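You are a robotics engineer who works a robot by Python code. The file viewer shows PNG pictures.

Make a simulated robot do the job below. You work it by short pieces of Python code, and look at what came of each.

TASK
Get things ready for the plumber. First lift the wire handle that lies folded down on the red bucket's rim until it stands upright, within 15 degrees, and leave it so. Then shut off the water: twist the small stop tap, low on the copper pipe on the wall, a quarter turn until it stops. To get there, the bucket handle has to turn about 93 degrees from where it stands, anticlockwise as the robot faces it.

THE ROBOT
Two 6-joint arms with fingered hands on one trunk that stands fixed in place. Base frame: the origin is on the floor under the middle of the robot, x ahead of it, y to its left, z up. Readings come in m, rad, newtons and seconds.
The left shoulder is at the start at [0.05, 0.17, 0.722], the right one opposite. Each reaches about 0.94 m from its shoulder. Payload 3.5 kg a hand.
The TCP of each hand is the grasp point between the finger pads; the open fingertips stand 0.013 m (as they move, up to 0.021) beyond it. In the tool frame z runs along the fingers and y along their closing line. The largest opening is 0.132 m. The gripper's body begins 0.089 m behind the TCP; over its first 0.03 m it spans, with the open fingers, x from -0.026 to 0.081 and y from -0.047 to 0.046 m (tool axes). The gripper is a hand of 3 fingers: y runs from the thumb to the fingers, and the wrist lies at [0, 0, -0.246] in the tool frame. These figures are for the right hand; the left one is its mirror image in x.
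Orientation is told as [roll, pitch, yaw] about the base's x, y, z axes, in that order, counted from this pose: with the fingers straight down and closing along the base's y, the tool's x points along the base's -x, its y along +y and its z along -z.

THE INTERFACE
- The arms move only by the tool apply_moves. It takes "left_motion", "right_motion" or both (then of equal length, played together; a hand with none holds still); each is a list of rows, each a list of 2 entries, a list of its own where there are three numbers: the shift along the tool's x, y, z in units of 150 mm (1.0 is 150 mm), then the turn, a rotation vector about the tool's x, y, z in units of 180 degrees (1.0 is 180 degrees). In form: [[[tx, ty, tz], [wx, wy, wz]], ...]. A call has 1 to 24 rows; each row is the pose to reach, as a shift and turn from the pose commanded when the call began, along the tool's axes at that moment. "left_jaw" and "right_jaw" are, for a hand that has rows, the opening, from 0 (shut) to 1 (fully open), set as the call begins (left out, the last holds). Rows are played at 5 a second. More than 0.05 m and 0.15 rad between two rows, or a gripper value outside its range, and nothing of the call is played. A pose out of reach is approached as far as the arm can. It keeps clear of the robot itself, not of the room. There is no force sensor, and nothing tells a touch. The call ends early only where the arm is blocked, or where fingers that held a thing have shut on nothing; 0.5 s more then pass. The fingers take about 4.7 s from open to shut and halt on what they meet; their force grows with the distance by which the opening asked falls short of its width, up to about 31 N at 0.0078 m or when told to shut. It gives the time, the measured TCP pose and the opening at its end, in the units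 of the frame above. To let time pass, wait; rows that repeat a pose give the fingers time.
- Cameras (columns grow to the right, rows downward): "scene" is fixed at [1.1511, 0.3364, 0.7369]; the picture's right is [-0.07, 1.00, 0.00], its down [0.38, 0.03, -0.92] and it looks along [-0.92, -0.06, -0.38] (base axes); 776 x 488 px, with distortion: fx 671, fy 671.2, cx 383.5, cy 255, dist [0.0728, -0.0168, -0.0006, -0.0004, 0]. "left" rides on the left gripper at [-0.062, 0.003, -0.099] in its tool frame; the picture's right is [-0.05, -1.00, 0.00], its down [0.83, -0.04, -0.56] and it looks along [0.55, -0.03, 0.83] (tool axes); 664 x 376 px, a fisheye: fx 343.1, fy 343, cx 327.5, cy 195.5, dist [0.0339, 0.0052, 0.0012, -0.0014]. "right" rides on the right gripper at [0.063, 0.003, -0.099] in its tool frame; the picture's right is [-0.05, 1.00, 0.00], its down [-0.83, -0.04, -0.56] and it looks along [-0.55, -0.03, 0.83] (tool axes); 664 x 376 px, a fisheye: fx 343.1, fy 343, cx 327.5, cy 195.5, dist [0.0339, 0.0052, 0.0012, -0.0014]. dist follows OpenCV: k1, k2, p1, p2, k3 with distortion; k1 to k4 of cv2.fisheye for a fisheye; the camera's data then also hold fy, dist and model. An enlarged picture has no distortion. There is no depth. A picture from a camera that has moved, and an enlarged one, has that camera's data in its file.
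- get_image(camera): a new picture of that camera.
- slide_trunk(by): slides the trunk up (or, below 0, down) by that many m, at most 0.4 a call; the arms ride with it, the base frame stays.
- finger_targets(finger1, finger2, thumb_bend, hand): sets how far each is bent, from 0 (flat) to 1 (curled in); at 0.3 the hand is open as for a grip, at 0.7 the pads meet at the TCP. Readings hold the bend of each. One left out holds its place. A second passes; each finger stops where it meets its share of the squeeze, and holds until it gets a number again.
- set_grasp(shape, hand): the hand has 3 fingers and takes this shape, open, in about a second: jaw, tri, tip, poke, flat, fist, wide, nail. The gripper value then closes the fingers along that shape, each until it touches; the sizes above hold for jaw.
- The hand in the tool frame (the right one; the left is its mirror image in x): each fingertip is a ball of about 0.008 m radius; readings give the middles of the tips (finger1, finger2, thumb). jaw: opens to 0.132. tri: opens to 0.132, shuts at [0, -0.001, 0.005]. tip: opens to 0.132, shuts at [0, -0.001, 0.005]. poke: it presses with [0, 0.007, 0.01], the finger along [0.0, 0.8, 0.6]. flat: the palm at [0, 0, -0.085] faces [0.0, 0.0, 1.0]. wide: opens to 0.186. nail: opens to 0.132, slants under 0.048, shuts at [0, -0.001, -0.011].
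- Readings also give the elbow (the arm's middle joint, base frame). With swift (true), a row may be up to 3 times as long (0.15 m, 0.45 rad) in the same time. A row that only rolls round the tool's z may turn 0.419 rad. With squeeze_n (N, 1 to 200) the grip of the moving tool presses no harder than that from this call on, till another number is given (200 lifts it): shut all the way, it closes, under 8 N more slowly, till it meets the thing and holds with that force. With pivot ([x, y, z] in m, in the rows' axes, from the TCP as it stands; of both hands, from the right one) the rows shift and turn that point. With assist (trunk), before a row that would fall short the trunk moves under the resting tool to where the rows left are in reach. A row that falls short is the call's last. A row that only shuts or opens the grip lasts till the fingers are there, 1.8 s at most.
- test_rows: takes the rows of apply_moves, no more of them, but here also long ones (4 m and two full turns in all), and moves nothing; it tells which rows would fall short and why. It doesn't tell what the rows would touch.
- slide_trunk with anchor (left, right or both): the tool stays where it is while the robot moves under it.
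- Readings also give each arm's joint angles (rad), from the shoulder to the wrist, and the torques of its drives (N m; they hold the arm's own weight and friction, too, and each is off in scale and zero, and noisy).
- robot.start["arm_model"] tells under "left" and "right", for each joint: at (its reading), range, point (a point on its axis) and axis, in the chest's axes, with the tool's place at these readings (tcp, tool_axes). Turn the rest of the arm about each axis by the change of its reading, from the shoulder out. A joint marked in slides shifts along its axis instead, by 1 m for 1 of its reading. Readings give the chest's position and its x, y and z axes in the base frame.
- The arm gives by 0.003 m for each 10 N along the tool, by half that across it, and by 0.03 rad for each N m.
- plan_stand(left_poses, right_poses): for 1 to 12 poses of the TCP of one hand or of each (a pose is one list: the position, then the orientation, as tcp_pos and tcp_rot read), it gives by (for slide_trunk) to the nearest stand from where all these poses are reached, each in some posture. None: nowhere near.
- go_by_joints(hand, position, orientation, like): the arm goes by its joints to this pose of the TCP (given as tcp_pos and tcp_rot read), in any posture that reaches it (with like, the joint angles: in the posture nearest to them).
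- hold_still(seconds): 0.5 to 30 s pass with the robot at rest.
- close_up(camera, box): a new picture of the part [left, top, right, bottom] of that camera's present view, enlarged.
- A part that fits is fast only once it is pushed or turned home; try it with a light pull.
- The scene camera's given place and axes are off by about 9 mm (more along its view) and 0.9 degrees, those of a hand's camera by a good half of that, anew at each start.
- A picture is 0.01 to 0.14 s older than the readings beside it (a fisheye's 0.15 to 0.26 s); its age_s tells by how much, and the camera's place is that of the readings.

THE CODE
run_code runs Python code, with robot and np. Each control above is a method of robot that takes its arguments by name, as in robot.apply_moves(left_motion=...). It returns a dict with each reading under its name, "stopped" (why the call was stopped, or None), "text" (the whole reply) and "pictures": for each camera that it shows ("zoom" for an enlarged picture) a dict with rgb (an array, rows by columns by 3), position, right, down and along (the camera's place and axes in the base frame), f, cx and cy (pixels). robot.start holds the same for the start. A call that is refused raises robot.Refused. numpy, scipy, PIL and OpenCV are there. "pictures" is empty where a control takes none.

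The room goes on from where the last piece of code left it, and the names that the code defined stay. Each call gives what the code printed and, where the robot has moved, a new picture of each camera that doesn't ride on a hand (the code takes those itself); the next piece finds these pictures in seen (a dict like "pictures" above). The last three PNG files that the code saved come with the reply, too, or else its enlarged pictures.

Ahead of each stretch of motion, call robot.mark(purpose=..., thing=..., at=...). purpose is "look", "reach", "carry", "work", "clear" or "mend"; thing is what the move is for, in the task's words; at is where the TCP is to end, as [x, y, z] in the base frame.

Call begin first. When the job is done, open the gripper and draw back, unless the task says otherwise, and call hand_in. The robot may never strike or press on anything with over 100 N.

Request:
begin()

```text
The code runs in /workdir/runs/start0.
time_s: 0.0
left_tcp_pos: [0.3775, 0.5532, 0.614]
left_tcp_rot: [0.0, -0.001, 0.0]
left_grip_width: 0.1322
left_shape: jaw
left_bend: [0.3, 0.3, 0.3]
left_fingertips: [[-0.0116, 0.0742, 0.0046], [0.0117, 0.0734, 0.0056], [0.0001, -0.0747, 0.0046]]
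left_joint angles: [0.862, 1.841, 0.0, 0.103, 0.0, -1.841, 0.709]
left_joint torques: [0.37, 12.66, -0.71, 5.62, -0.02, 0.05, -0.08]
left_elbow: [0.3149, 0.4785, 0.8345]
right_tcp_pos: [0.665, 0.0842, 0.532]
right_tcp_rot: [0.001, 0.0, -0.001]
right_grip_width: 0.1319
right_shape: jaw
right_bend: [0.3, 0.3, 0.3]
right_fingertips: [[0.0123, 0.0742, 0.0051], [-0.012, 0.074, 0.0055], [0.0001, -0.0751, 0.004]]
right_joint angles: [-0.391, 1.653, 0.0, 0.246, 0.0, -1.653, -1.18]
right_joint torques: [-0.89, 15.65, -1.48, 3.24, -0.13, 0.08, 0.0]
right_elbow: [0.5721, 0.0475, 0.7692]
trunk travel left (down, up): [-0.207, 0.503]
chest position: [0.001, 0.0007, 0.7221]
chest axes: [[1.0, 0.0, -0.0001], [0.0, 1.0, -0.0007], [0.0001, 0.0007, 1.0]]
at 0 s; pictures: scene
```

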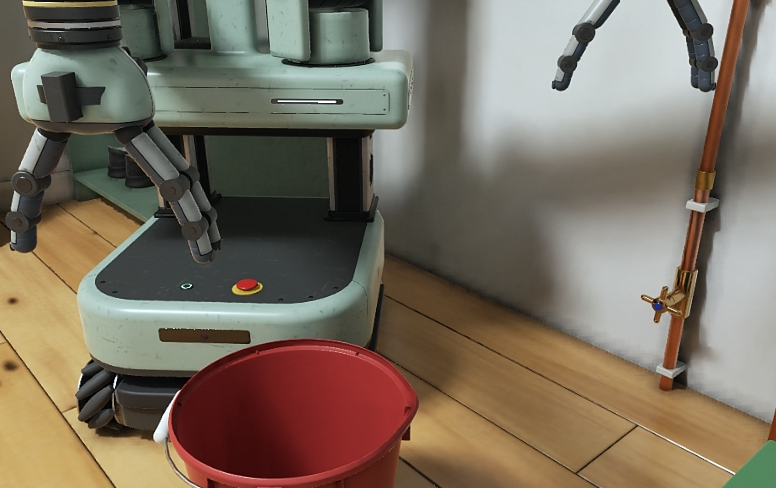

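```python
from PIL import Image
import json
print({k:v for k,v in robot.start.items() if k not in('pictures','text')})
def save(p,name,scale=1):
    im=Image.fromarray(p['rgb'])
    if scale!=1: im=im.resize((int(im.width*scale),int(im.height*scale)),Image.LANCZOS)
    im.save(name)
def meta(p): return {k:(v if k!='rgb' else v.shape) for k,v in p.items()}
S0=robot.start['pictures']['scene']; print(meta(S0))
L0=robot.get_image(camera='left')['pictures']['left']; R0=robot.get_image(camera='right')['pictures']['right']
print(meta(L0),meta(R0))
Z0=robot.close_up(camera='scene',box=[130,308,440,488])['pictures']['zoom']; print(meta(Z0))
save(L0,'l0.png',2);save(R0,'r0.png',2);save(Z0,'z0.png')
```

```text
{'stopped': None, 'time_s': 0.0, 'left_tcp_pos': [0.3775, 0.5532, 0.614], 'left_tcp_rot': [0.0, -0.001, 0.0], 'left_grip_width': 0.1322, 'left_shape': 'jaw', 'left_bend': [0.3, 0.3, 0.3], 'left_fingertips': [[-0.0116, 0.0742, 0.0046], [0.0117, 0.0734, 0.0056], [0.0001, -0.0747, 0.0046]], 'left_joint angles': [0.862, 1.841, 0.0, 0.103, 0.0, -1.841, 0.709], 'left_joint torques': [0.37, 12.66, -0.71, 5.62, -0.02, 0.05, -0.08], 'left_elbow': [0.3149, 0.4785, 0.8345], 'right_tcp_pos': [0.665, 0.0842, 0.532], 'right_tcp_rot': [0.001, 0.0, -0.001], 'right_grip_width': 0.1319, 'right_shape': 'jaw', 'right_bend': [0.3, 0.3, 0.3], 'right_fingertips': [[0.0123, 0.0742, 0.0051], [-0.012, 0.074, 0.0055], [0.0001, -0.0751, 0.004]], 'right_joint angles': [-0.391, 1.653, 0.0, 0.246, 0.0, -1.653, -1.18], 'right_joint torques': [-0.89, 15.65, -1.48, 3.24, -0.13, 0.08, 0.0], 'right_elbow': [0.5721, 0.0475, 0.7692], 'trunk travel left (down, up)': [-0.207, 0.503], 'chest position': [0.001, 0.0007, 0.7221], 'chest axes': [[1.0, 0.0, -0.0001], [0.0, 1.0, -0.0007], [0.0001, 0.0007, 1.0]], 'arm_model':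 {'left': {'at': [0.86237, 1.84097, 0.00017, 0.10297, 0.0, -1.8408, 0.70825], 'range': [[-1.8675, 1.8675], [0.66323, 2.40855], [0.0, 0.0], [0.0, 0.27925], [-2.86234, 2.86234], [-2.00713, 2.00713], [-3.00197, 3.00197]], 'point': [[0.05, 0.1696, -0.1292], [0.0499, 0.1695, 0.0008], [0.2381, 0.389, 0.0811], [0.3151, 0.4789, 0.114], [0.3151, 0.4789, 0.114], [0.3778, 0.5521, 0.1407], [0.3779, 0.5521, 0.0757]], 'axis': [[-0.0001, -0.0007, 1.0], [0.7594, -0.6506, -0.0004], [0.0, 0.0, 0.0], [0.627, 0.7316, 0.2675], [-0.627, -0.7316, -0.2675], [0.7594, -0.6506, -0.0005], [-0.0001, -0.0009, 1.0]], 'slides': [False, False, False, True, False, False, False], 'tcp': [0.3779, 0.5523, -0.1056], 'tool_axes': [[-1.0, 0.0001, -0.0001], [0.0001, 1.0, 0.0009], [0.0001, 0.0009, -1.0]]}, 'right': {'at': [-0.39183, 1.653, 0.0, 0.24662, 0.0, -1.653, -1.17914], 'range': [[-1.8675, 1.8675], [0.66323, 2.40855], [0.0, 0.0], [0.0, 0.27925], [-2.86234, 2.86234], [-2.00713, 2.00713], [-3.00197, 3.00197]], 'point': [[0.05, -0.1704, -0.1294], [0.0499, -0.1705, 0.0006], [0.3263, -0.0564, 0.0253], [0.5719, 0.0451, 0.0473], [0.5719, 0.0451, 0.0473], [0.6641, 0.0831, 0.0556], [0.6641, 0.0832, -0.0094]], 'axis': [[0.0001, 0.0007, -1.0], [0.3818, -0.9242, -0.0006], [0.0, 0.0, 0.0], [0.9211, 0.3805, 0.0825], [0.9211, 0.3805, 0.0825], [0.3818, -0.9242, -0.0006], [0.0001, 0.0007, -1.0]], 'slides': [False, False, False, True, False, False, False], 'tcp': [0.6641, 0.0833, -0.1908], 'tool_axes': [[-1.0, -0.0001, -0.0001], [-0.0001, 1.0, 0.0007], [0.0001, 0.0007, -1.0]]}}}
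{'position': array([1.1511, 0.3364, 0.7369]), 'right': array([-0.0661,  0.9978,  0.    ]), 'down': array([ 0.3827,  0.0253, -0.9235]), 'along': array([-0.9215, -0.061 , -0.3835]), 'f': 671.0, 'cx': 383.5, 'cy': 255.0, 'fy': 671.2, 'dist': array([ 0.0728, -0.0168, -0.0006, -0.0004,  0.    ]), 'model': 'radial', 'age_s': 0.09, 'rgb': (488, 776, 3)}
{'position': array([0.4405, 0.5563, 0.7134]), 'right': array([ 5.260e-02, -9.987e-01, -9.000e-04]), 'down': array([-0.8301, -0.0443,  0.5559]), 'along': array([-0.5552, -0.0285, -0.8312]), 'f': 343.1, 'cx': 327.5, 'cy': 195.5, 'fy': 343.0, 'dist': array([ 0.0339,  0.0052,  0.0012, -0.0014]), 'model': 'fisheye', 'age_s': 0.192, 'rgb': (376, 664, 3)} {'position': array([0.6025, 0.0855, 0.6297]), 'right': array([ 0.052 ,  0.9987, -0.    ]), 'down': array([ 0.8306, -0.0432,  0.5551]), 'along': array([ 0.5544, -0.0288, -0.8317]), 'f': 343.1, 'cx': 327.5, 'cy': 195.5, 'fy': 343.0, 'dist': array([ 0.0339,  0.0052,  0.0012, -0.0014]), 'model': 'fisheye', 'age_s': 0.225, 'rgb': (376, 664, 3)}
{'position': array([1.1511, 0.3364, 0.7369]), 'right': array([-0.0661,  0.9978,  0.    ]), 'down': array([ 0.3827,  0.0253, -0.9235]), 'along': array([-0.9215, -0.061 , -0.3835]), 'f': 1694.5, 'cx': 633.3, 'cy': -114.3, 'age_s': 0.09, 'rgb': (487, 776, 3)}
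at 0 s; pictures: l0.png, r0.png, z0.png
```

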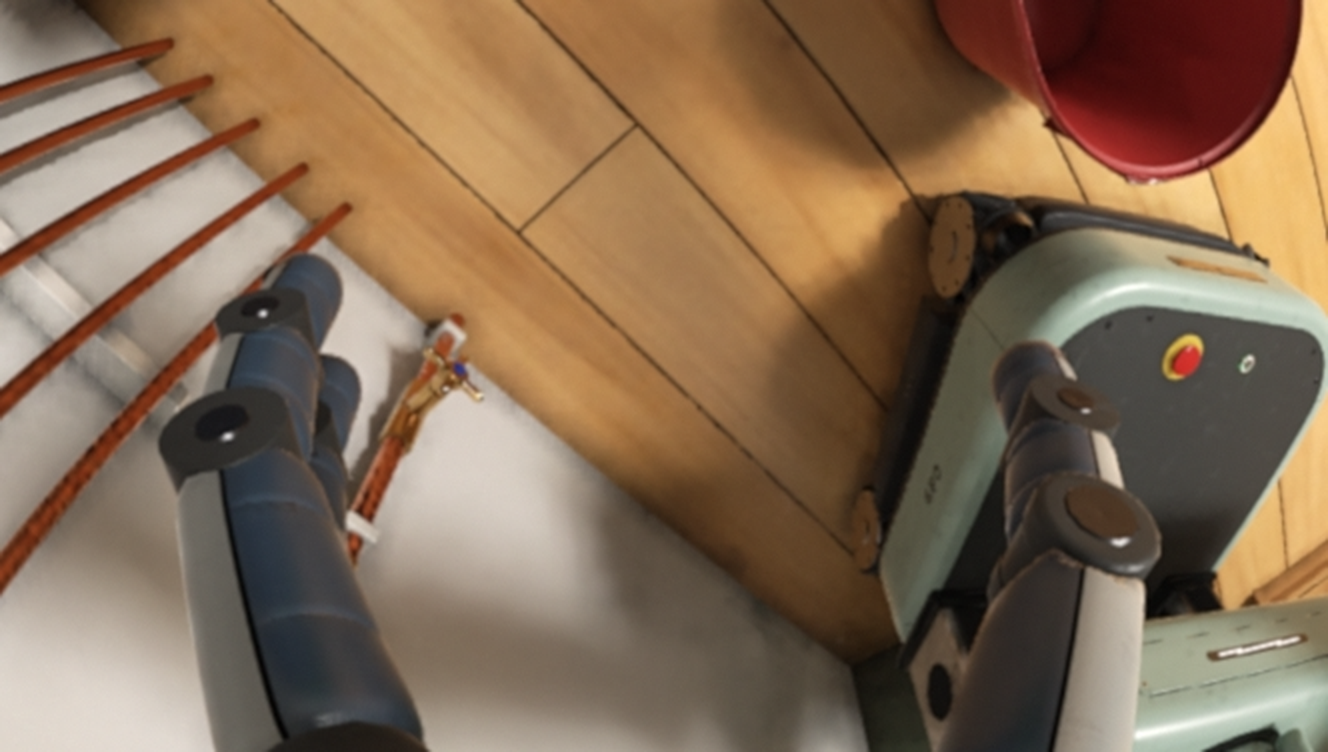

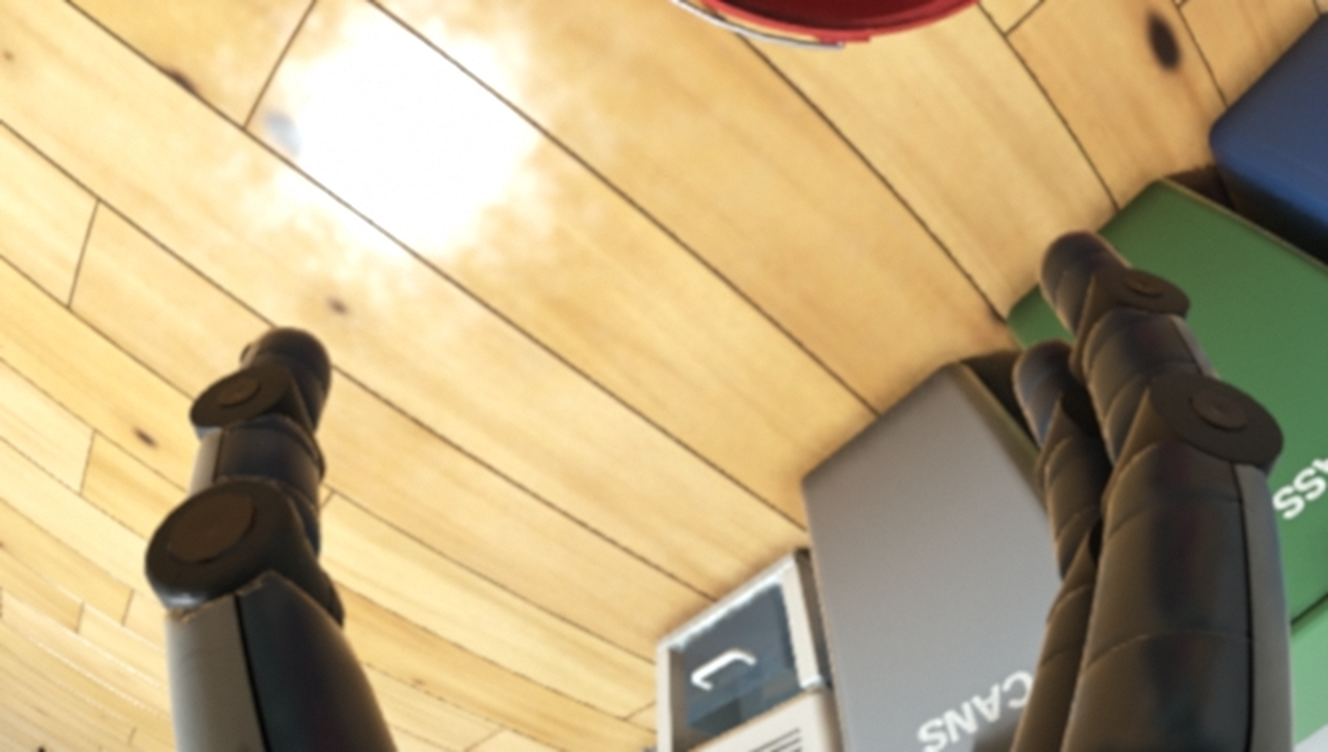

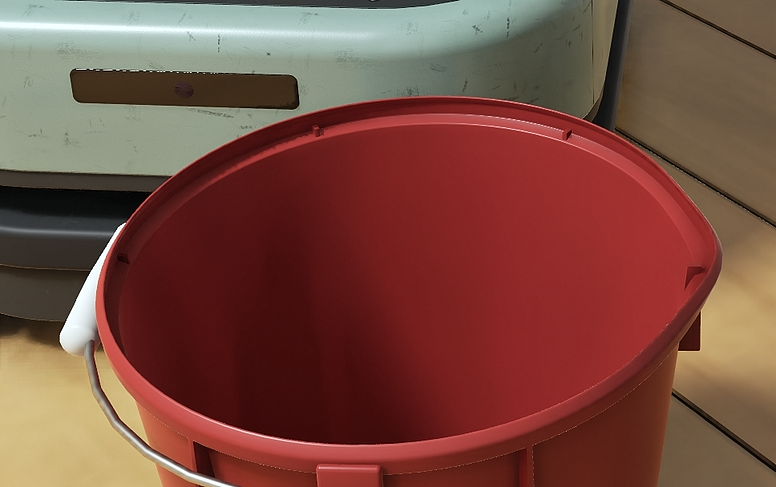

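```python
import cv2
def zoom(cam,box,name):
    p=robot.close_up(camera=cam,box=box)['pictures']['zoom']; save(p,name); return p
Z1=zoom('scene',[130,380,290,488],'z1.png')
Z2=zoom('scene',[610,255,740,337],'z2.png')
Z3=zoom('left',[460,0,664,116],'z3.png')
print(meta(Z1),meta(Z2),meta(Z3))
```

```text
{'position': array([1.1511, 0.3364, 0.7369]), 'right': array([-0.0661,  0.9978,  0.    ]), 'down': array([ 0.3827,  0.0253, -0.9235]), 'along': array([-0.9215, -0.061 , -0.3835]), 'f': 3046.2, 'cx': 1166.4, 'cy': -560.7, 'age_s': 0.09, 'rgb': (487, 776, 3)} {'position': array([1.1511, 0.3364, 0.7369]), 'right': array([-0.0661,  0.9978,  0.    ]), 'down': array([ 0.3827,  0.0253, -0.9235]), 'along': array([-0.9215, -0.061 , -0.3835]), 'f': 4027.2, 'cx': -1337.1, 'cy': -0.6, 'age_s': 0.09, 'rgb': (487, 776, 3)} {'position': array([0.4405, 0.5563, 0.7134]), 'right': array([ 5.260e-02, -9.987e-01, -9.000e-04]), 'down': array([-0.8301, -0.0443,  0.5559]), 'along': array([-0.5552, -0.0285, -0.8312]), 'f': 543.0, 'cx': -223.4, 'cy': 656.6, 'age_s': 0.192, 'rgb': (664, 664, 3)}
at 0 s; pictures: z1.png, z2.png, z3.png
```

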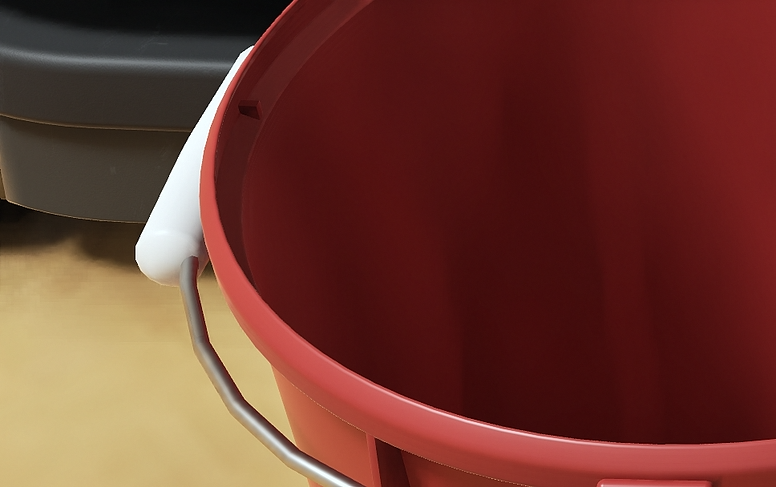

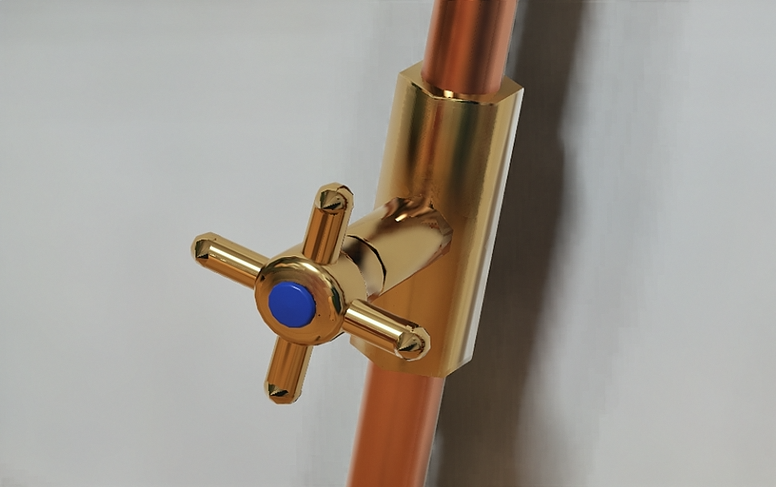

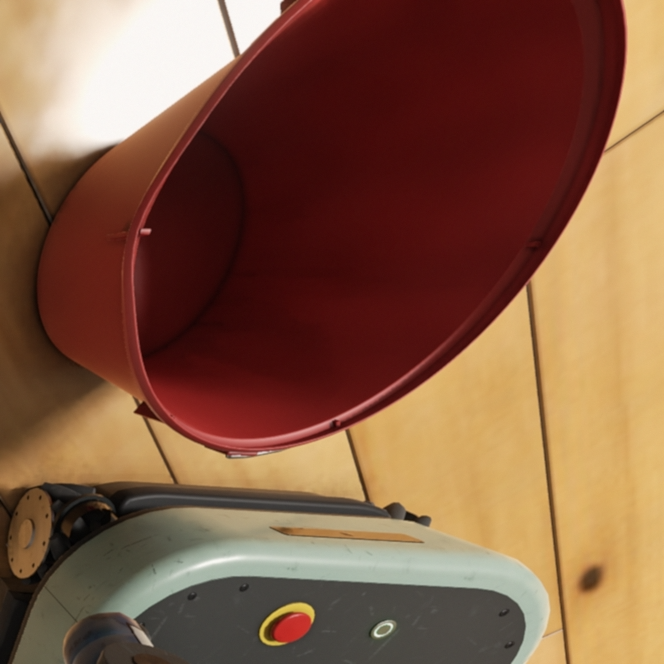

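```python
Z4=zoom('left',[165,150,285,230],'z4.png')
Z5=zoom('right',[325,0,505,102],'z5.png')
Z6=zoom('scene',[560,150,776,410],'z6.png')
print(meta(Z4),meta(Z5),meta(Z6))
```

```text
{'position': array([0.4405, 0.5563, 0.7134]), 'right': array([ 5.260e-02, -9.987e-01, -9.000e-04]), 'down': array([-0.8301, -0.0443,  0.5559]), 'along': array([-0.5552, -0.0285, -0.8312]), 'f': 1720.2, 'cx': 878.3, 'cy': 361.8, 'age_s': 0.192, 'rgb': (664, 664, 3)} {'position': array([0.6025, 0.0855, 0.6297]), 'right': array([ 0.052 ,  0.9987, -0.    ]), 'down': array([ 0.8306, -0.0432,  0.5551]), 'along': array([ 0.5544, -0.0288, -0.8317]), 'f': 1039.3, 'cx': 8.2, 'cy': 837.9, 'age_s': 0.225, 'rgb': (664, 664, 3)} {'position': array([1.1511, 0.3364, 0.7369]), 'right': array([-0.0661,  0.9978,  0.    ]), 'down': array([ 0.3827,  0.0253, -0.9235]), 'along': array([-0.9215, -0.061 , -0.3835]), 'f': 1267.7, 'cx': 11.9, 'cy': 196.9, 'age_s': 0.09, 'rgb': (487, 776, 3)}
at 0 s; pictures: z4.png, z5.png, z6.png
```

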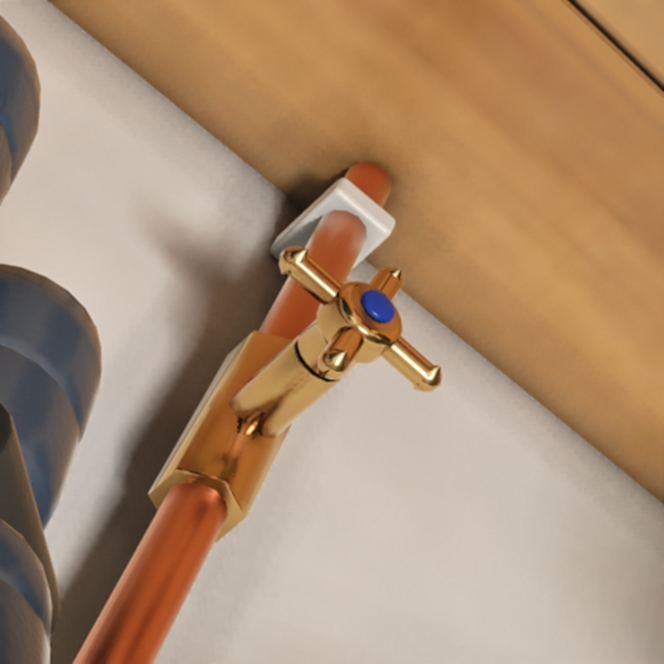

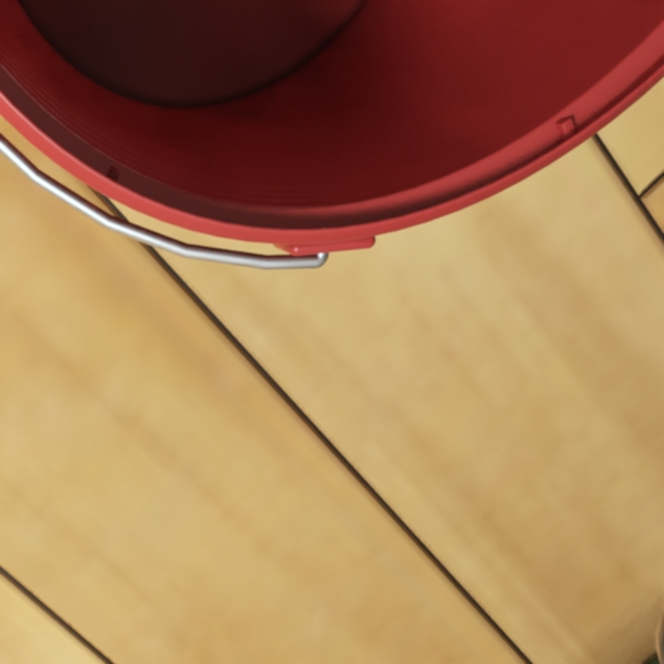

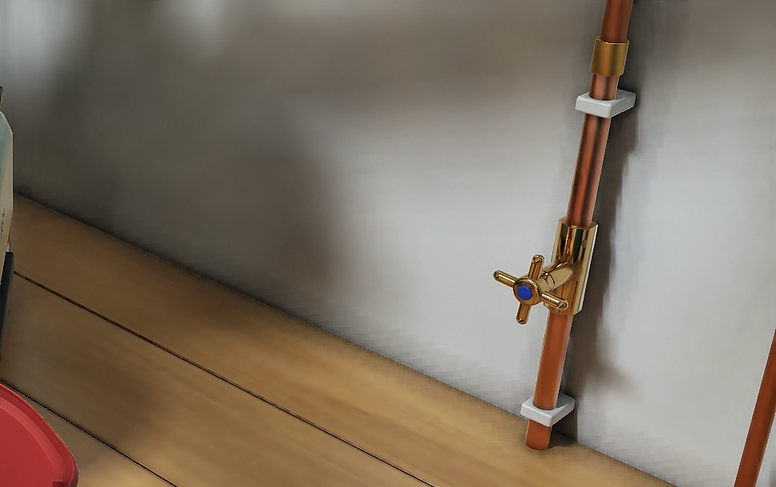

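```python
from scipy.spatial.transform import Rotation as Rot
from scipy.optimize import least_squares
np.set_printoptions(precision=4,suppress=True,linewidth=150)
def KK(p): return np.array([[p['f'],0,p['cx']],[0,p.get('fy',p['f']),p['cy']],[0,0,1.]])
def RR(p): return np.array([p['right'],p['down'],p['along']],float)
def ray(p,u,v):
    pt=np.array([[[u,v]]],float)
    m=p.get('model')
    if m=='fisheye': x=cv2.fisheye.undistortPoints(pt,KK(p),np.array(p['dist'],float))[0,0]
    elif m=='radial': x=cv2.undistortPoints(pt,KK(p),np.array(p['dist'],float))[0,0]
    else: x=np.array([(u-p['cx'])/p['f'],(v-p['cy'])/p.get('fy',p['f'])])
    d=RR(p).T@np.array([x[0],x[1],1]); return np.array(p['position'],float),d/np.linalg.norm(d)
def proj(p,X):
    X=np.atleast_2d(np.array(X,float)); c=(X-p['position'])@RR(p).T
    m=p.get('model')
    if m=='fisheye': return cv2.fisheye.projectPoints(c[None],np.zeros(3),np.zeros(3),KK(p),np.array(p['dist'],float))[0][0]
    if m=='radial': return cv2.projectPoints(c,np.zeros(3),np.zeros(3),KK(p),np.array(p['dist'],float))[0][:,0]
    return np.c_[c[:,0]/c[:,2]*p['f']+p['cx'],c[:,1]/c[:,2]*p.get('fy',p['f'])+p['cy']]
def tri(*obs):
    A=np.zeros((3,3));b=np.zeros(3);rs=[ray(*o) for o in obs]
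    for o,d in rs:
        M=np.eye(3)-np.outer(d,d);A+=M;b+=M@o
    X=np.linalg.solve(A,b)
    return X,[round(float(np.linalg.norm(np.cross(X-o,d))),4) for o,d in rs]
def onz(p,u,v,z):
    o,d=ray(p,u,v);return o+d*(z-o[2])/d[2]
print('cap',tri((Z2,291,304),(Z4,377,305)))
print('top',tri((Z2,334,200),(Z4,336,359)))
print('bot',tri((Z2,281,391),(Z4,394,276)))
print('left',tri((Z2,205,248),(Z4,430,377)))
print('right',tri((Z2,413,343),(Z4,293,260)))
print('pipe floor',tri((Z6,538,443),(Z4,367,181)),onz(Z6,538,443,0),onz(Z4,367,181,0))
print('body top',tri((Z2,461,80),(Z4,196,502)))
print('wall scene',onz(Z6,20,195,0),onz(Z6,300,315,0),onz(Z6,670,485,0))
print('wall left',onz(L0,50,15,0),onz(L0,250,195,0),onz(L0,424,331,0))
```

```text
cap (array([0.1374, 0.7099, 0.2373]), [0.0058, 0.0058])
top (array([0.137 , 0.7159, 0.2687]), [0.0065, 0.0065])
bot (array([0.1304, 0.713 , 0.207 ]), [0.0066, 0.0066])
left (array([0.1132, 0.6935, 0.2422]), [0.0054, 0.0054])
right (array([0.1503, 0.7379, 0.2327]), [0.0069, 0.0069])
pipe floor (array([0.0807, 0.7671, 0.0487]), [0.0069, 0.0069]) [0.0059 0.8052 0.    ] [0.0526 0.7753 0.    ]
body top (array([0.0899, 0.7622, 0.2843]), [0.0069, 0.0069])
wall scene [-0.6279  0.231   0.    ] [-0.2627  0.6003  0.    ] [0.0721 0.9111 0.    ]
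wall left [0.4387 1.2095 0.    ] [-0.045   0.7284  0.    ] [-0.629   0.1372  0.    ]
at 0 s; pictures: none, as the robot has not moved
```

```python
from PIL import ImageDraw
R_0=np.diag([-1.,1,-1])
def Rtool(rpy): return Rot.from_euler('xyz',rpy).as_matrix()@R_0
def rpy_of(R): return Rot.from_matrix(R@R_0.T).as_euler('xyz')
def tips(st,h):
    return np.array(st[h+'_tcp_pos'])+np.array(st[h+'_fingertips'])@Rtool(st[h+'_tcp_rot']).T
def draw(p,pts,name,rad=None,scale=1,lines=None):
    im=Image.fromarray(p['rgb']); 
    if scale!=1: im=im.resize((int(im.width*scale),int(im.height*scale)),Image.LANCZOS)
    d=ImageDraw.Draw(im)
    if pts is not None:
      for X,(u,v) in zip(np.atleast_2d(pts),(proj(p,pts)+.5)*scale-.5):
        r=2 if rad is None else rad*p['f']*scale/((X-p['position'])@p['along'])
        d.ellipse([u-r,v-r,u+r,v+r],outline=(0,255,0))
    for L in lines or []:
        d.line([tuple(q) for q in (proj(p,L)+.5)*scale-.5],fill=(0,255,255))
    if name: im.save(name)
    return im
st=robot.start
A1=zoom('scene',[0,150,240,300],'a.png');A2=zoom('scene',[535,0,735,125],'b.png');A3=zoom('scene',[540,388,700,488],'c.png')
draw(A1,tips(st,'right'),'a.png',0.008);draw(A2,tips(st,'left'),'b.png',0.008)
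print(proj(A1,tips(st,'right')),proj(A2,tips(st,'left')))
```

```text
[[657.8733 335.4428]
 [626.0612 375.3037]
 [ 56.5792 335.2446]] [[641.6115 388.7504]
 [608.7114 378.237 ]
 [ 92.7872 375.7412]]
at 0 s; pictures: c.png, a.png, b.png
```

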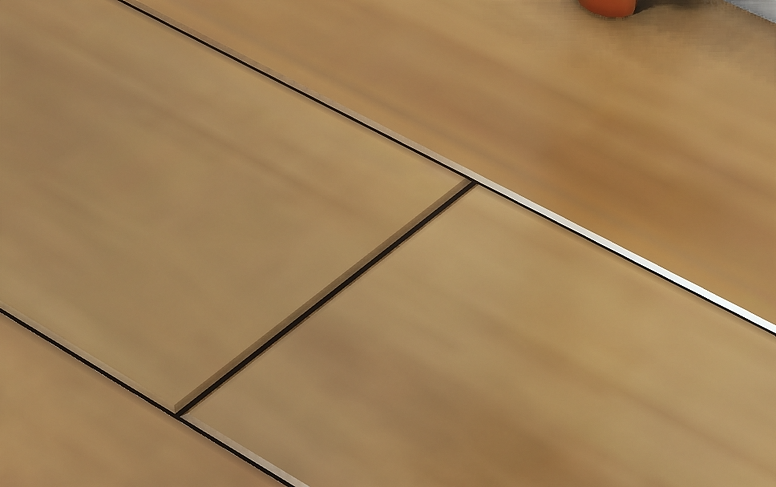

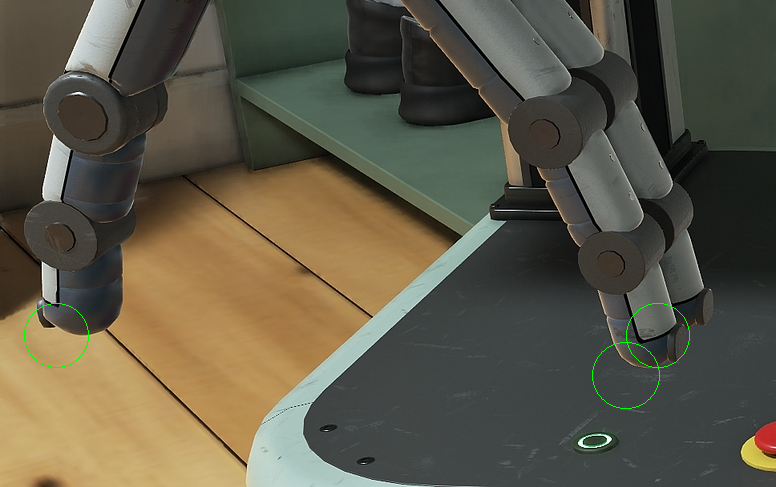

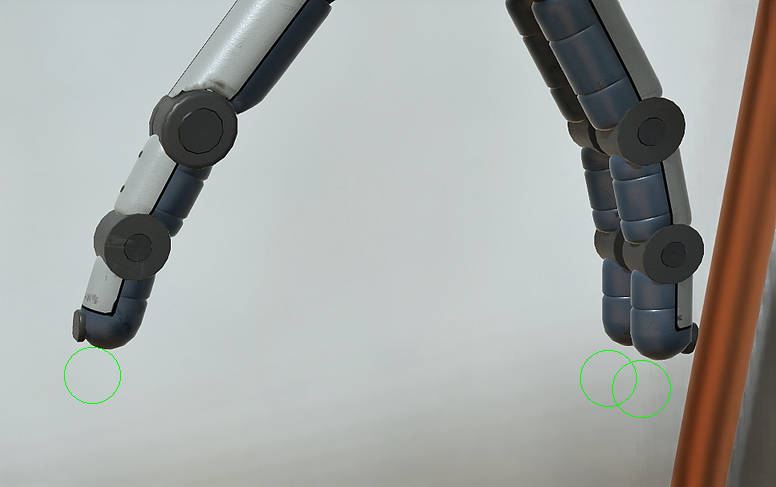

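```python
B1=zoom('left',[230,30,350,150],'c.png')
draw(L0,tips(st,'left'),'a.png',0.008,2);draw(R0,tips(st,'right'),'b.png',0.008,2)
print(proj(L0,tips(st,'left')),proj(R0,tips(st,'right')))
```

```text
[[128.1027 145.9652]
 [144.3126 196.7701]
 [515.371  190.4773]] [[533.3832 145.2552]
 [517.869  199.371 ]
 [139.7036 191.8303]]
at 0 s; pictures: c.png, a.png, b.png
```

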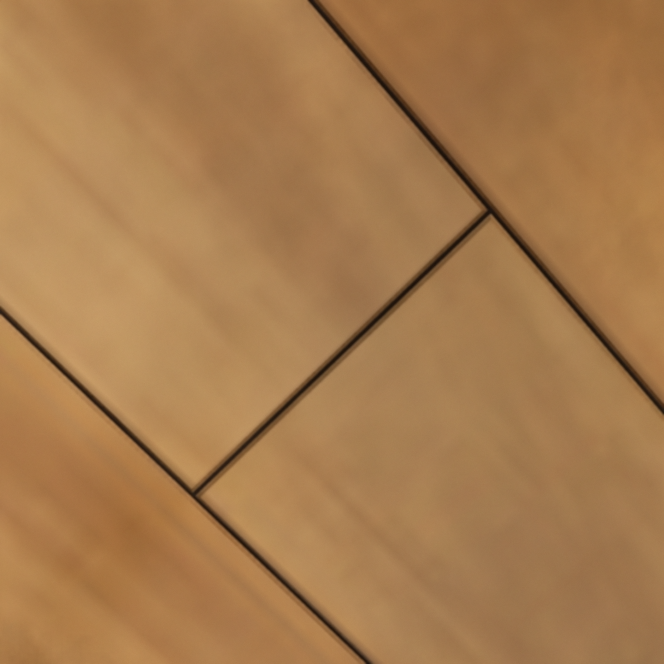

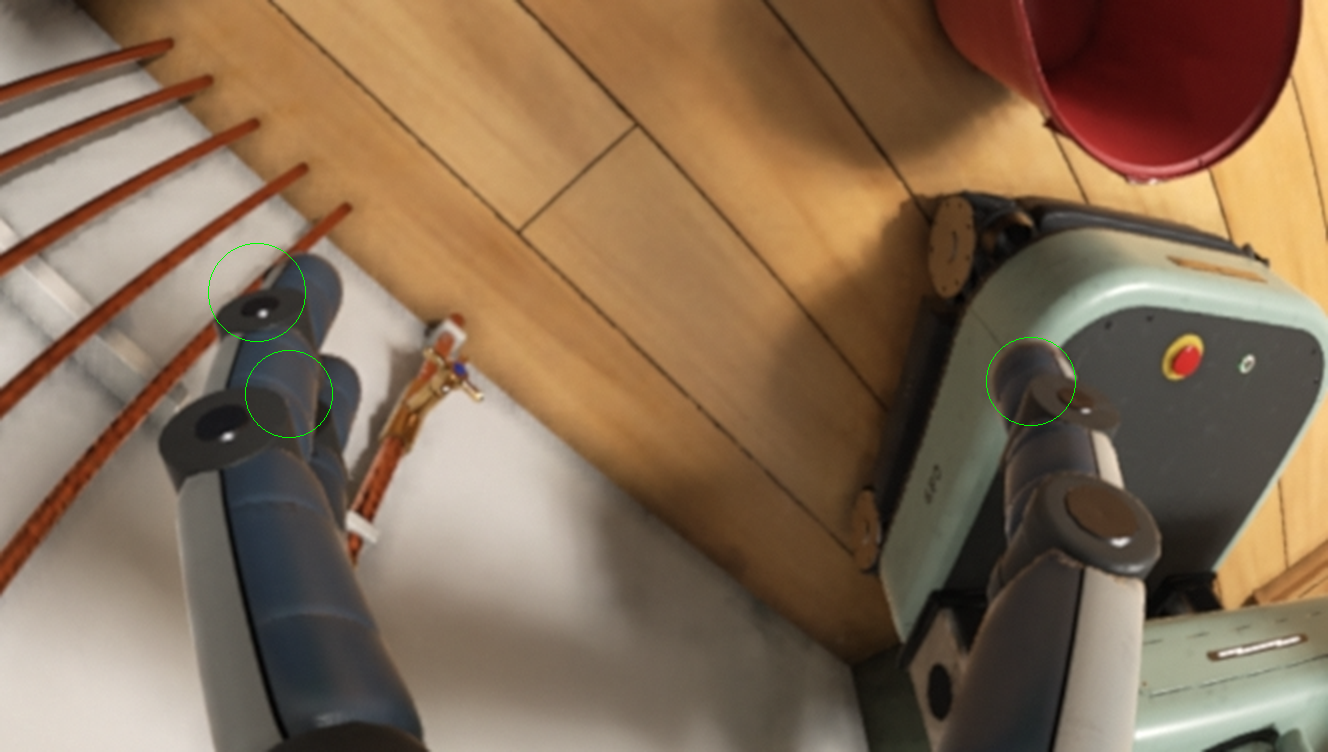

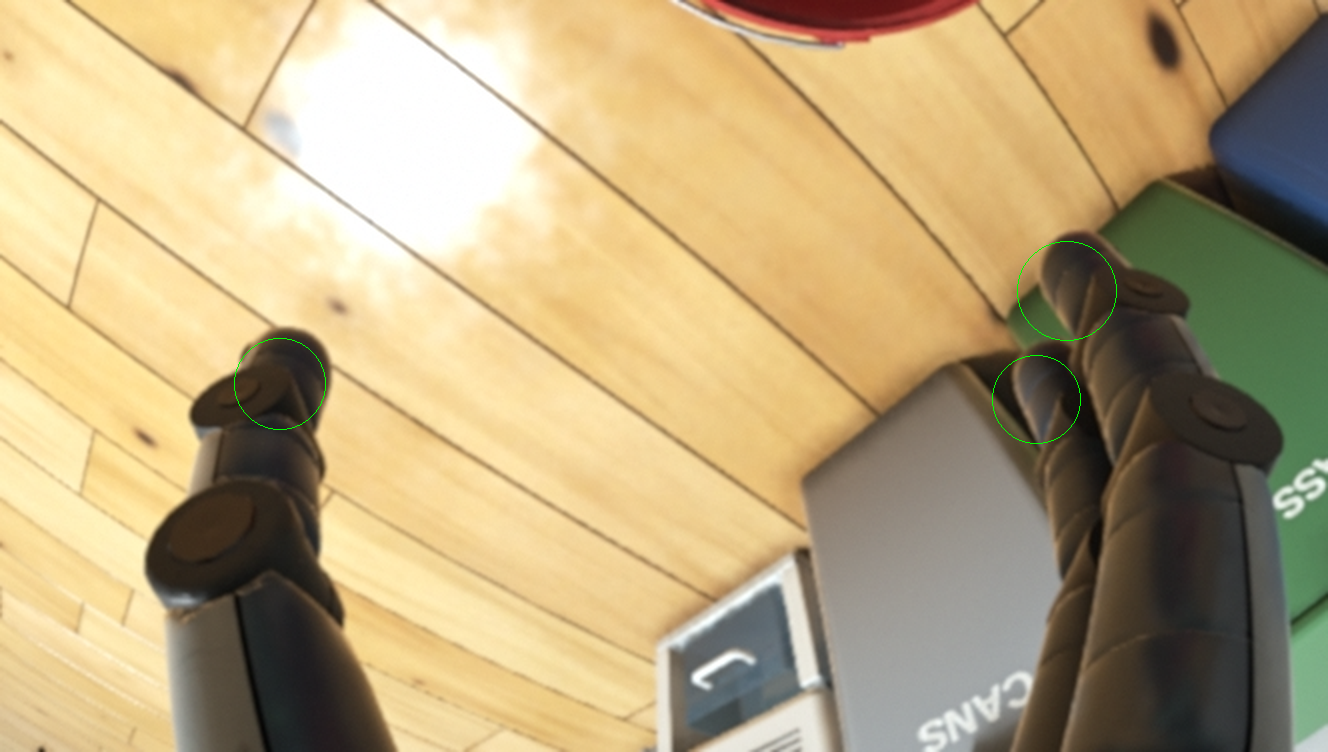

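```python
C1=zoom('left',[110,115,220,225],'a.png');C2=zoom('left',[475,150,555,230],'a.png')
C3=zoom('right',[480,105,590,215],'a.png');C4=zoom('right',[100,145,180,225],'a.png')
def cat(ps,name):
    Image.fromarray(np.concatenate([np.array(p['rgb'] if isinstance(p,dict) else p) for p in ps],1)).save(name)
cat([C1,C2],'a.png');cat([C3,C4],'b.png')
```

```text
at 0 s; pictures: a.png, b.png
```

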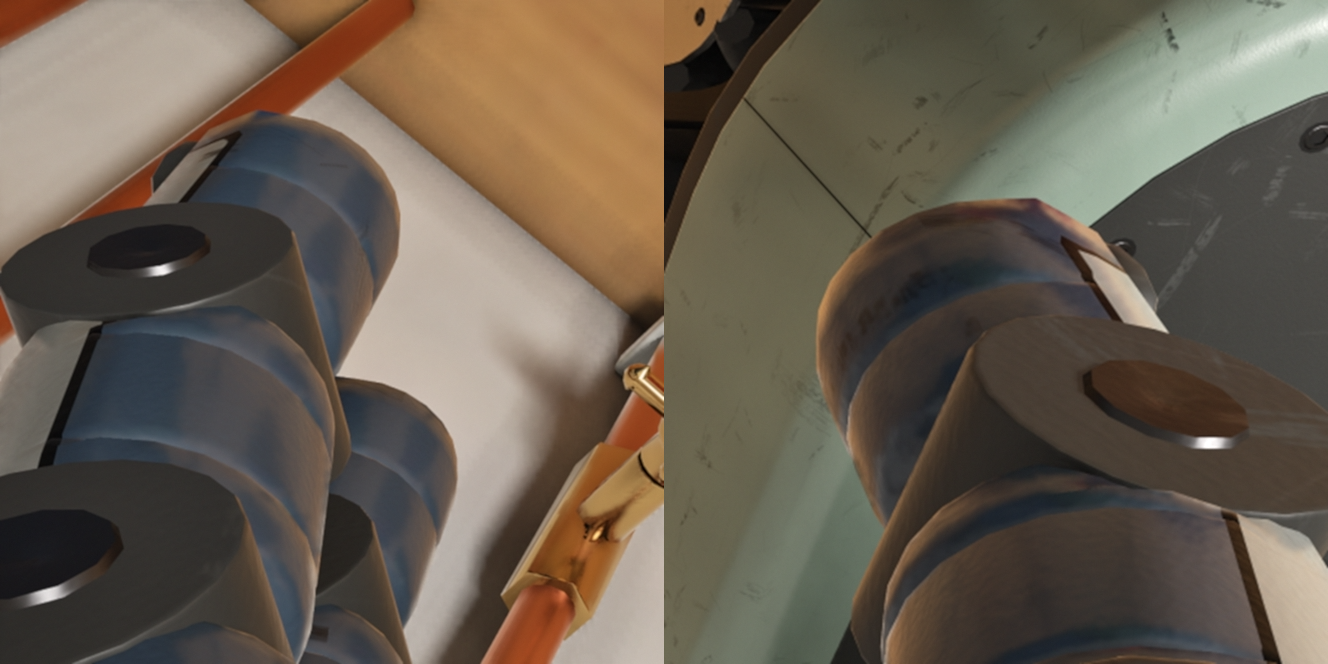

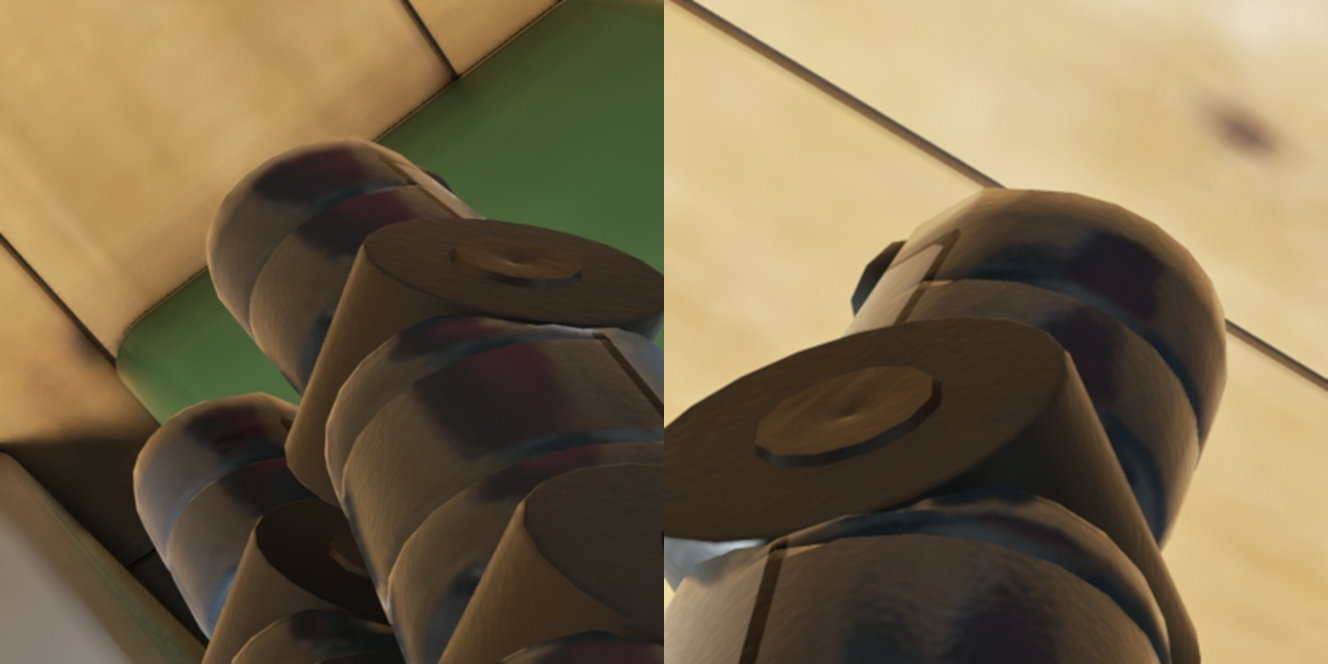

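```python
def corr(p,c):
    q=dict(p);R=RR(p)
    q['position']=np.array(p['position'])+R.T@c[:3]
    R2=Rot.from_rotvec(c[3:]).as_matrix().T@R
    q['right'],q['down'],q['along']=R2
    return q
def ang(p,X,u,v):
    o,d=ray(p,u,v);e=X-o;e=e/np.linalg.norm(e);r=e-d
    a=np.cross(d,p['down']);a/=np.linalg.norm(a);b=np.cross(d,a)
    return np.array([r@a,r@b])
TL,TR=tips(st,'left'),tips(st,'right')
known=[('s',A1,TR[2],86,300),('s',A1,TR[1],646,334),('s',A1,TR[0],679,296),('s',A2,TL[2],110,319),('s',A2,TL[0],660,330),('s',A2,TL[1],630,317)]
sil=[('l',C1,TL[0],[(290,117),(345,137),(385,172),(400,215),(393,262)]),('l',C1,TL[1],[(345,378),(395,388),(435,414),(457,460),(450,505)]),
('l',C2,TL[2],[(153,350),(166,285),(216,232),(286,203)]),('r',C3,TR[0],[(207,250),(222,200),(265,162),(320,141)]),('r',C3,TR[1],[(133,480),(148,440),(190,408),(250,392)]),('r',C4,TR[2],[(416,195),(486,223),(541,275),(563,345)])]
pts={'cap':[('s',Z2,291,304),('l',Z4,377,305)],'top':[('s',Z2,334,200),('l',Z4,336,359)],'bot':[('s',Z2,281,391),('l',Z4,394,276)],
'lft':[('s',Z2,205,248),('l',Z4,430,377)],'rgt':[('s',Z2,413,343),('l',Z4,293,260)],
'f1':[('s',A3,475,182),('l',B1,195,493)],'f2':[('s',A3,178,415),('l',B1,490,211)],
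'btn':[('s',A1,595,440),('l',Z3,384,629)],'sc1':[('s',A1,328,428),('l',Z3,505,643)],'sc2':[('s',A1,366,461),('l',Z3,504,611)]}
floor={'f1','f2'}
tabs=[('r',Z5,30,567,122),('r',Z5,-30,112,172),('s',Z0,90,695,269),('l',Z3,90,146,231),('s',Z0,150,567,132),('s',Z0,-150,318,128),('l',Z3,-150,336,424),('s',Z0,-90,124,255),('l',Z3,-90,535,243)]
def unpack(x): return {'s':x[:6],'l':x[6:12],'r':x[12:18]},x[18:23],x[23],dict(zip(pts,x[24:].reshape(-1,3)))
def res(x):
    C,b,rf,P=unpack(x);r=[]
    r+=list(C['s']/[.006,.006,.009,.012,.012,.012])
    for k in 'lr': r+=list(C[k]/[.0035,.0035,.005,.007,.007,.007])
    r.append((rf-.008)/.0005)
    for c,p,X,u,v in known: r+=list(ang(corr(p,C[c]),X,u,v)/.002)
    for c,p,X,uv in sil:
        q=corr(p,C[c])
        for u,v in uv:
            o,d=ray(q,u,v);r.append((np.linalg.norm(np.cross(X-o,d))-rf)/.0012)
    for k,ob in pts.items():
        for c,p,u,v in ob: r+=list(ang(corr(p,C[c]),P[k],u,v)/.0012)
        if k in floor: r.append(P[k][2]/.001)
    for c,p,a,u,v in tabs:
        t=b[4]+np.radians(a);X=np.array([b[0]+b[3]*np.cos(t),b[1]+b[3]*np.sin(t),b[2]])
        r+=list(ang(corr(p,C[c]),X,u,v)/.0025)
    return np.array(r)
x0=np.r_[np.zeros(18),.52,.18,.26,.13,0,.008,np.concatenate([tri(*[o[1:] for o in ob])[0] for ob in pts.values()])]
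sol=least_squares(res,x0,x_scale=.01);C,b,rf,P=unpack(sol.x)
print(C,b,rf,P,sol.cost,sep='\n');print(np.round(sol.fun,1))
print(np.sqrt(np.diag(np.linalg.inv(sol.jac.T@sol.jac)))[:27])
```

```text
{'s': array([-0.0022,  0.0045, -0.0006, -0.0121, -0.0052,  0.0069]), 'l': array([-0.0053,  0.0005, -0.0086,  0.0003,  0.0033,  0.002 ]), 'r': array([-0.0026,  0.0024,  0.0011, -0.0052, -0.0034,  0.0049])}
[0.4967 0.1779 0.2552 0.135  0.0285]
0.008081743462756535
{'cap': array([0.1126, 0.721 , 0.2007]), 'top': array([0.1105, 0.7278, 0.2326]), 'bot': array([0.1057, 0.7234, 0.1692]), 'lft': array([0.0846, 0.7043, 0.2038]), 'rgt': array([0.1276, 0.7498, 0.1971]), 'f1': array([ 0.1684,  0.6981, -0.0001]), 'f2': array([ 0.2954,  0.5701, -0.0002]), 'btn': array([ 0.2023, -0.0507,  0.2635]), 'sc1': array([ 0.1897, -0.1923,  0.259 ]), 'sc2': array([ 0.2266, -0.1567,  0.2612])}
10.426077056969232
[-0.4  0.7 -0.1 -1.  -0.4  0.6 -1.5  0.2 -1.7  0.   0.5  0.3 -0.7  0.7  0.2 -0.7 -0.5  0.7  0.2  1.   0.2 -0.4 -0.1  0.   0.2 -0.3 -0.4 -0.6  0.
 -0.1 -0.5  0.1  0.3  0.6  0.5  0.3  0.  -0.3 -0.4 -0.5 -0.6  0.2 -0.  -0.2 -0.1  0.2  0.1 -0.2 -0.4 -0.2 -0.   0.1  0.6 -0.  -0.1  0.   0.3 -0.5
 -0.  -0.3 -0.1  0.1  0.   0.   0.   0.5  0.   0.2  0.1 -0.3 -0.  -0.2 -0.  -0.1  0.  -0.1 -0.   0.4  0.2  0.2  0.1 -0.1  0.5  0.5  0.3  0.3 -0.2
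  0.   0.   0.   0.  -0.6 -1.  -0.7 -0.6 -0.  -0.  -0.  -0.   0.1 -0.6 -0.   0.3  0.7  0.9  0.5 -0.  -0.1  0.1  0.3 -0.   0.1  0.3 -0.  -0.1  0.2
 -0.1]
[0.0027 0.0024 0.0018 0.0037 0.0036 0.0024 0.0008 0.0008 0.0012 0.0044 0.0036 0.0027 0.0011 0.0009 0.0012 0.0056 0.0057 0.0045 0.0017 0.0011 0.0017
 0.0008 0.0055 0.0004 0.0035 0.0022 0.0031]
at 0 s; pictures: none, as the robot has not moved
```

```python
z0,z1,z3,z5=corr(Z0,C['s']),corr(Z1,C['s']),corr(Z3,C['l']),corr(Z5,C['r'])
ax=np.array([np.cos(b[4]),np.sin(b[4]),0]);ay=np.array([-ax[1],ax[0],0]);bc=np.array([b[0],b[1],0])
def loc(X): d=X-bc;return np.array([d@ax,d@ay,X[2],np.hypot(d[0],d[1])])
for z in(.225,.235,.245):
    print('z',z)
    for uv in[(324,254),(322,263),(265,264),(185,250),(110,223),(40,179),(0,144)]: print(' r',loc(onz(z5,*uv,z)))
    for uv in[(350,487),(293,458),(237,405),(203,348),(188,287),(190,262),(168,255),(258,70)]: print(' s',loc(onz(z1,*uv,z)))
    for uv in[(228,456),(270,453)]: print(' l',loc(onz(z3,*uv,z)))
D1=zoom('left',[545,65,605,105],'a.png');D2=zoom('right',[390,0,450,45],'b.png');D3=zoom('scene',[110,380,240,460],'c.png')
```

```text
z 0.225
 r [0.1479 0.0062 0.225  0.1481]
 r [0.1506 0.0058 0.225  0.1507]
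 r [ 0.1492 -0.0137  0.225   0.1498]
 r [ 0.1426 -0.041   0.225   0.1484]
 r [ 0.1325 -0.0662  0.225   0.1481]
 r [ 0.118  -0.0888  0.225   0.1477]
 r [ 0.1073 -0.101   0.225   0.1474]
 s [ 0.1076 -0.0809  0.225   0.1346]
 s [ 0.0984 -0.0973  0.225   0.1384]
 s [ 0.0806 -0.1166  0.225   0.1417]
 s [ 0.0602 -0.1318  0.225   0.1449]
 s [ 0.0371 -0.1435  0.225   0.1482]
 s [ 0.0271 -0.1463  0.225   0.1488]
 s [ 0.0245 -0.153   0.225   0.155 ]
 s [-0.0582 -0.1554  0.225   0.166 ]
 l [-0.1506 -0.0176  0.225   0.1516]
 l [-0.1472 -0.0534  0.225   0.1566]
z 0.235
 r [0.1469 0.0037 0.235  0.1469]
 r [0.1495 0.0032 0.235  0.1495]
 r [ 0.1481 -0.0157  0.235   0.149 ]
 r [ 0.1417 -0.0424  0.235   0.1479]
 r [ 0.1318 -0.067   0.235   0.1479]
 r [ 0.1177 -0.089   0.235   0.1476]
 r [ 0.1073 -0.1009  0.235   0.1473]
 s [ 0.1185 -0.0766  0.235   0.1411]
 s [ 0.1095 -0.0927  0.235   0.1434]
 s [ 0.092  -0.1116  0.235   0.1446]
 s [ 0.072  -0.1265  0.235   0.1456]
 s [ 0.0493 -0.1379  0.235   0.1465]
 s [ 0.0396 -0.1407  0.235   0.1462]
 s [ 0.037  -0.1473  0.235   0.1519]
 s [-0.044  -0.1497  0.235   0.156 ]
 l [-0.1484 -0.0095  0.235   0.1487]
 l [-0.1451 -0.0446  0.235   0.1518]
z 0.245
 r [0.1458 0.0011 0.245  0.1458]
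 r [0.1484 0.0006 0.245  0.1484]
 r [ 0.1471 -0.0178  0.245   0.1481]
 r [ 0.1408 -0.0438  0.245   0.1475]
 r [ 0.1312 -0.0678  0.245   0.1476]
 r [ 0.1174 -0.0892  0.245   0.1474]
 r [ 0.1072 -0.1009  0.245   0.1472]
 s [ 0.1294 -0.0723  0.245   0.1482]
 s [ 0.1206 -0.088   0.245   0.1493]
 s [ 0.1034 -0.1066  0.245   0.1485]
 s [ 0.0839 -0.1212  0.245   0.1474]
 s [ 0.0616 -0.1324  0.245   0.146 ]
 s [ 0.0521 -0.1351  0.245   0.1448]
 s [ 0.0495 -0.1416  0.245   0.15  ]
 s [-0.0299 -0.1439  0.245   0.147 ]
 l [-0.1462 -0.0014  0.245   0.1462]
 l [-0.1429 -0.0357  0.245   0.1473]
at 0 s; pictures: a.png, b.png, c.png
```

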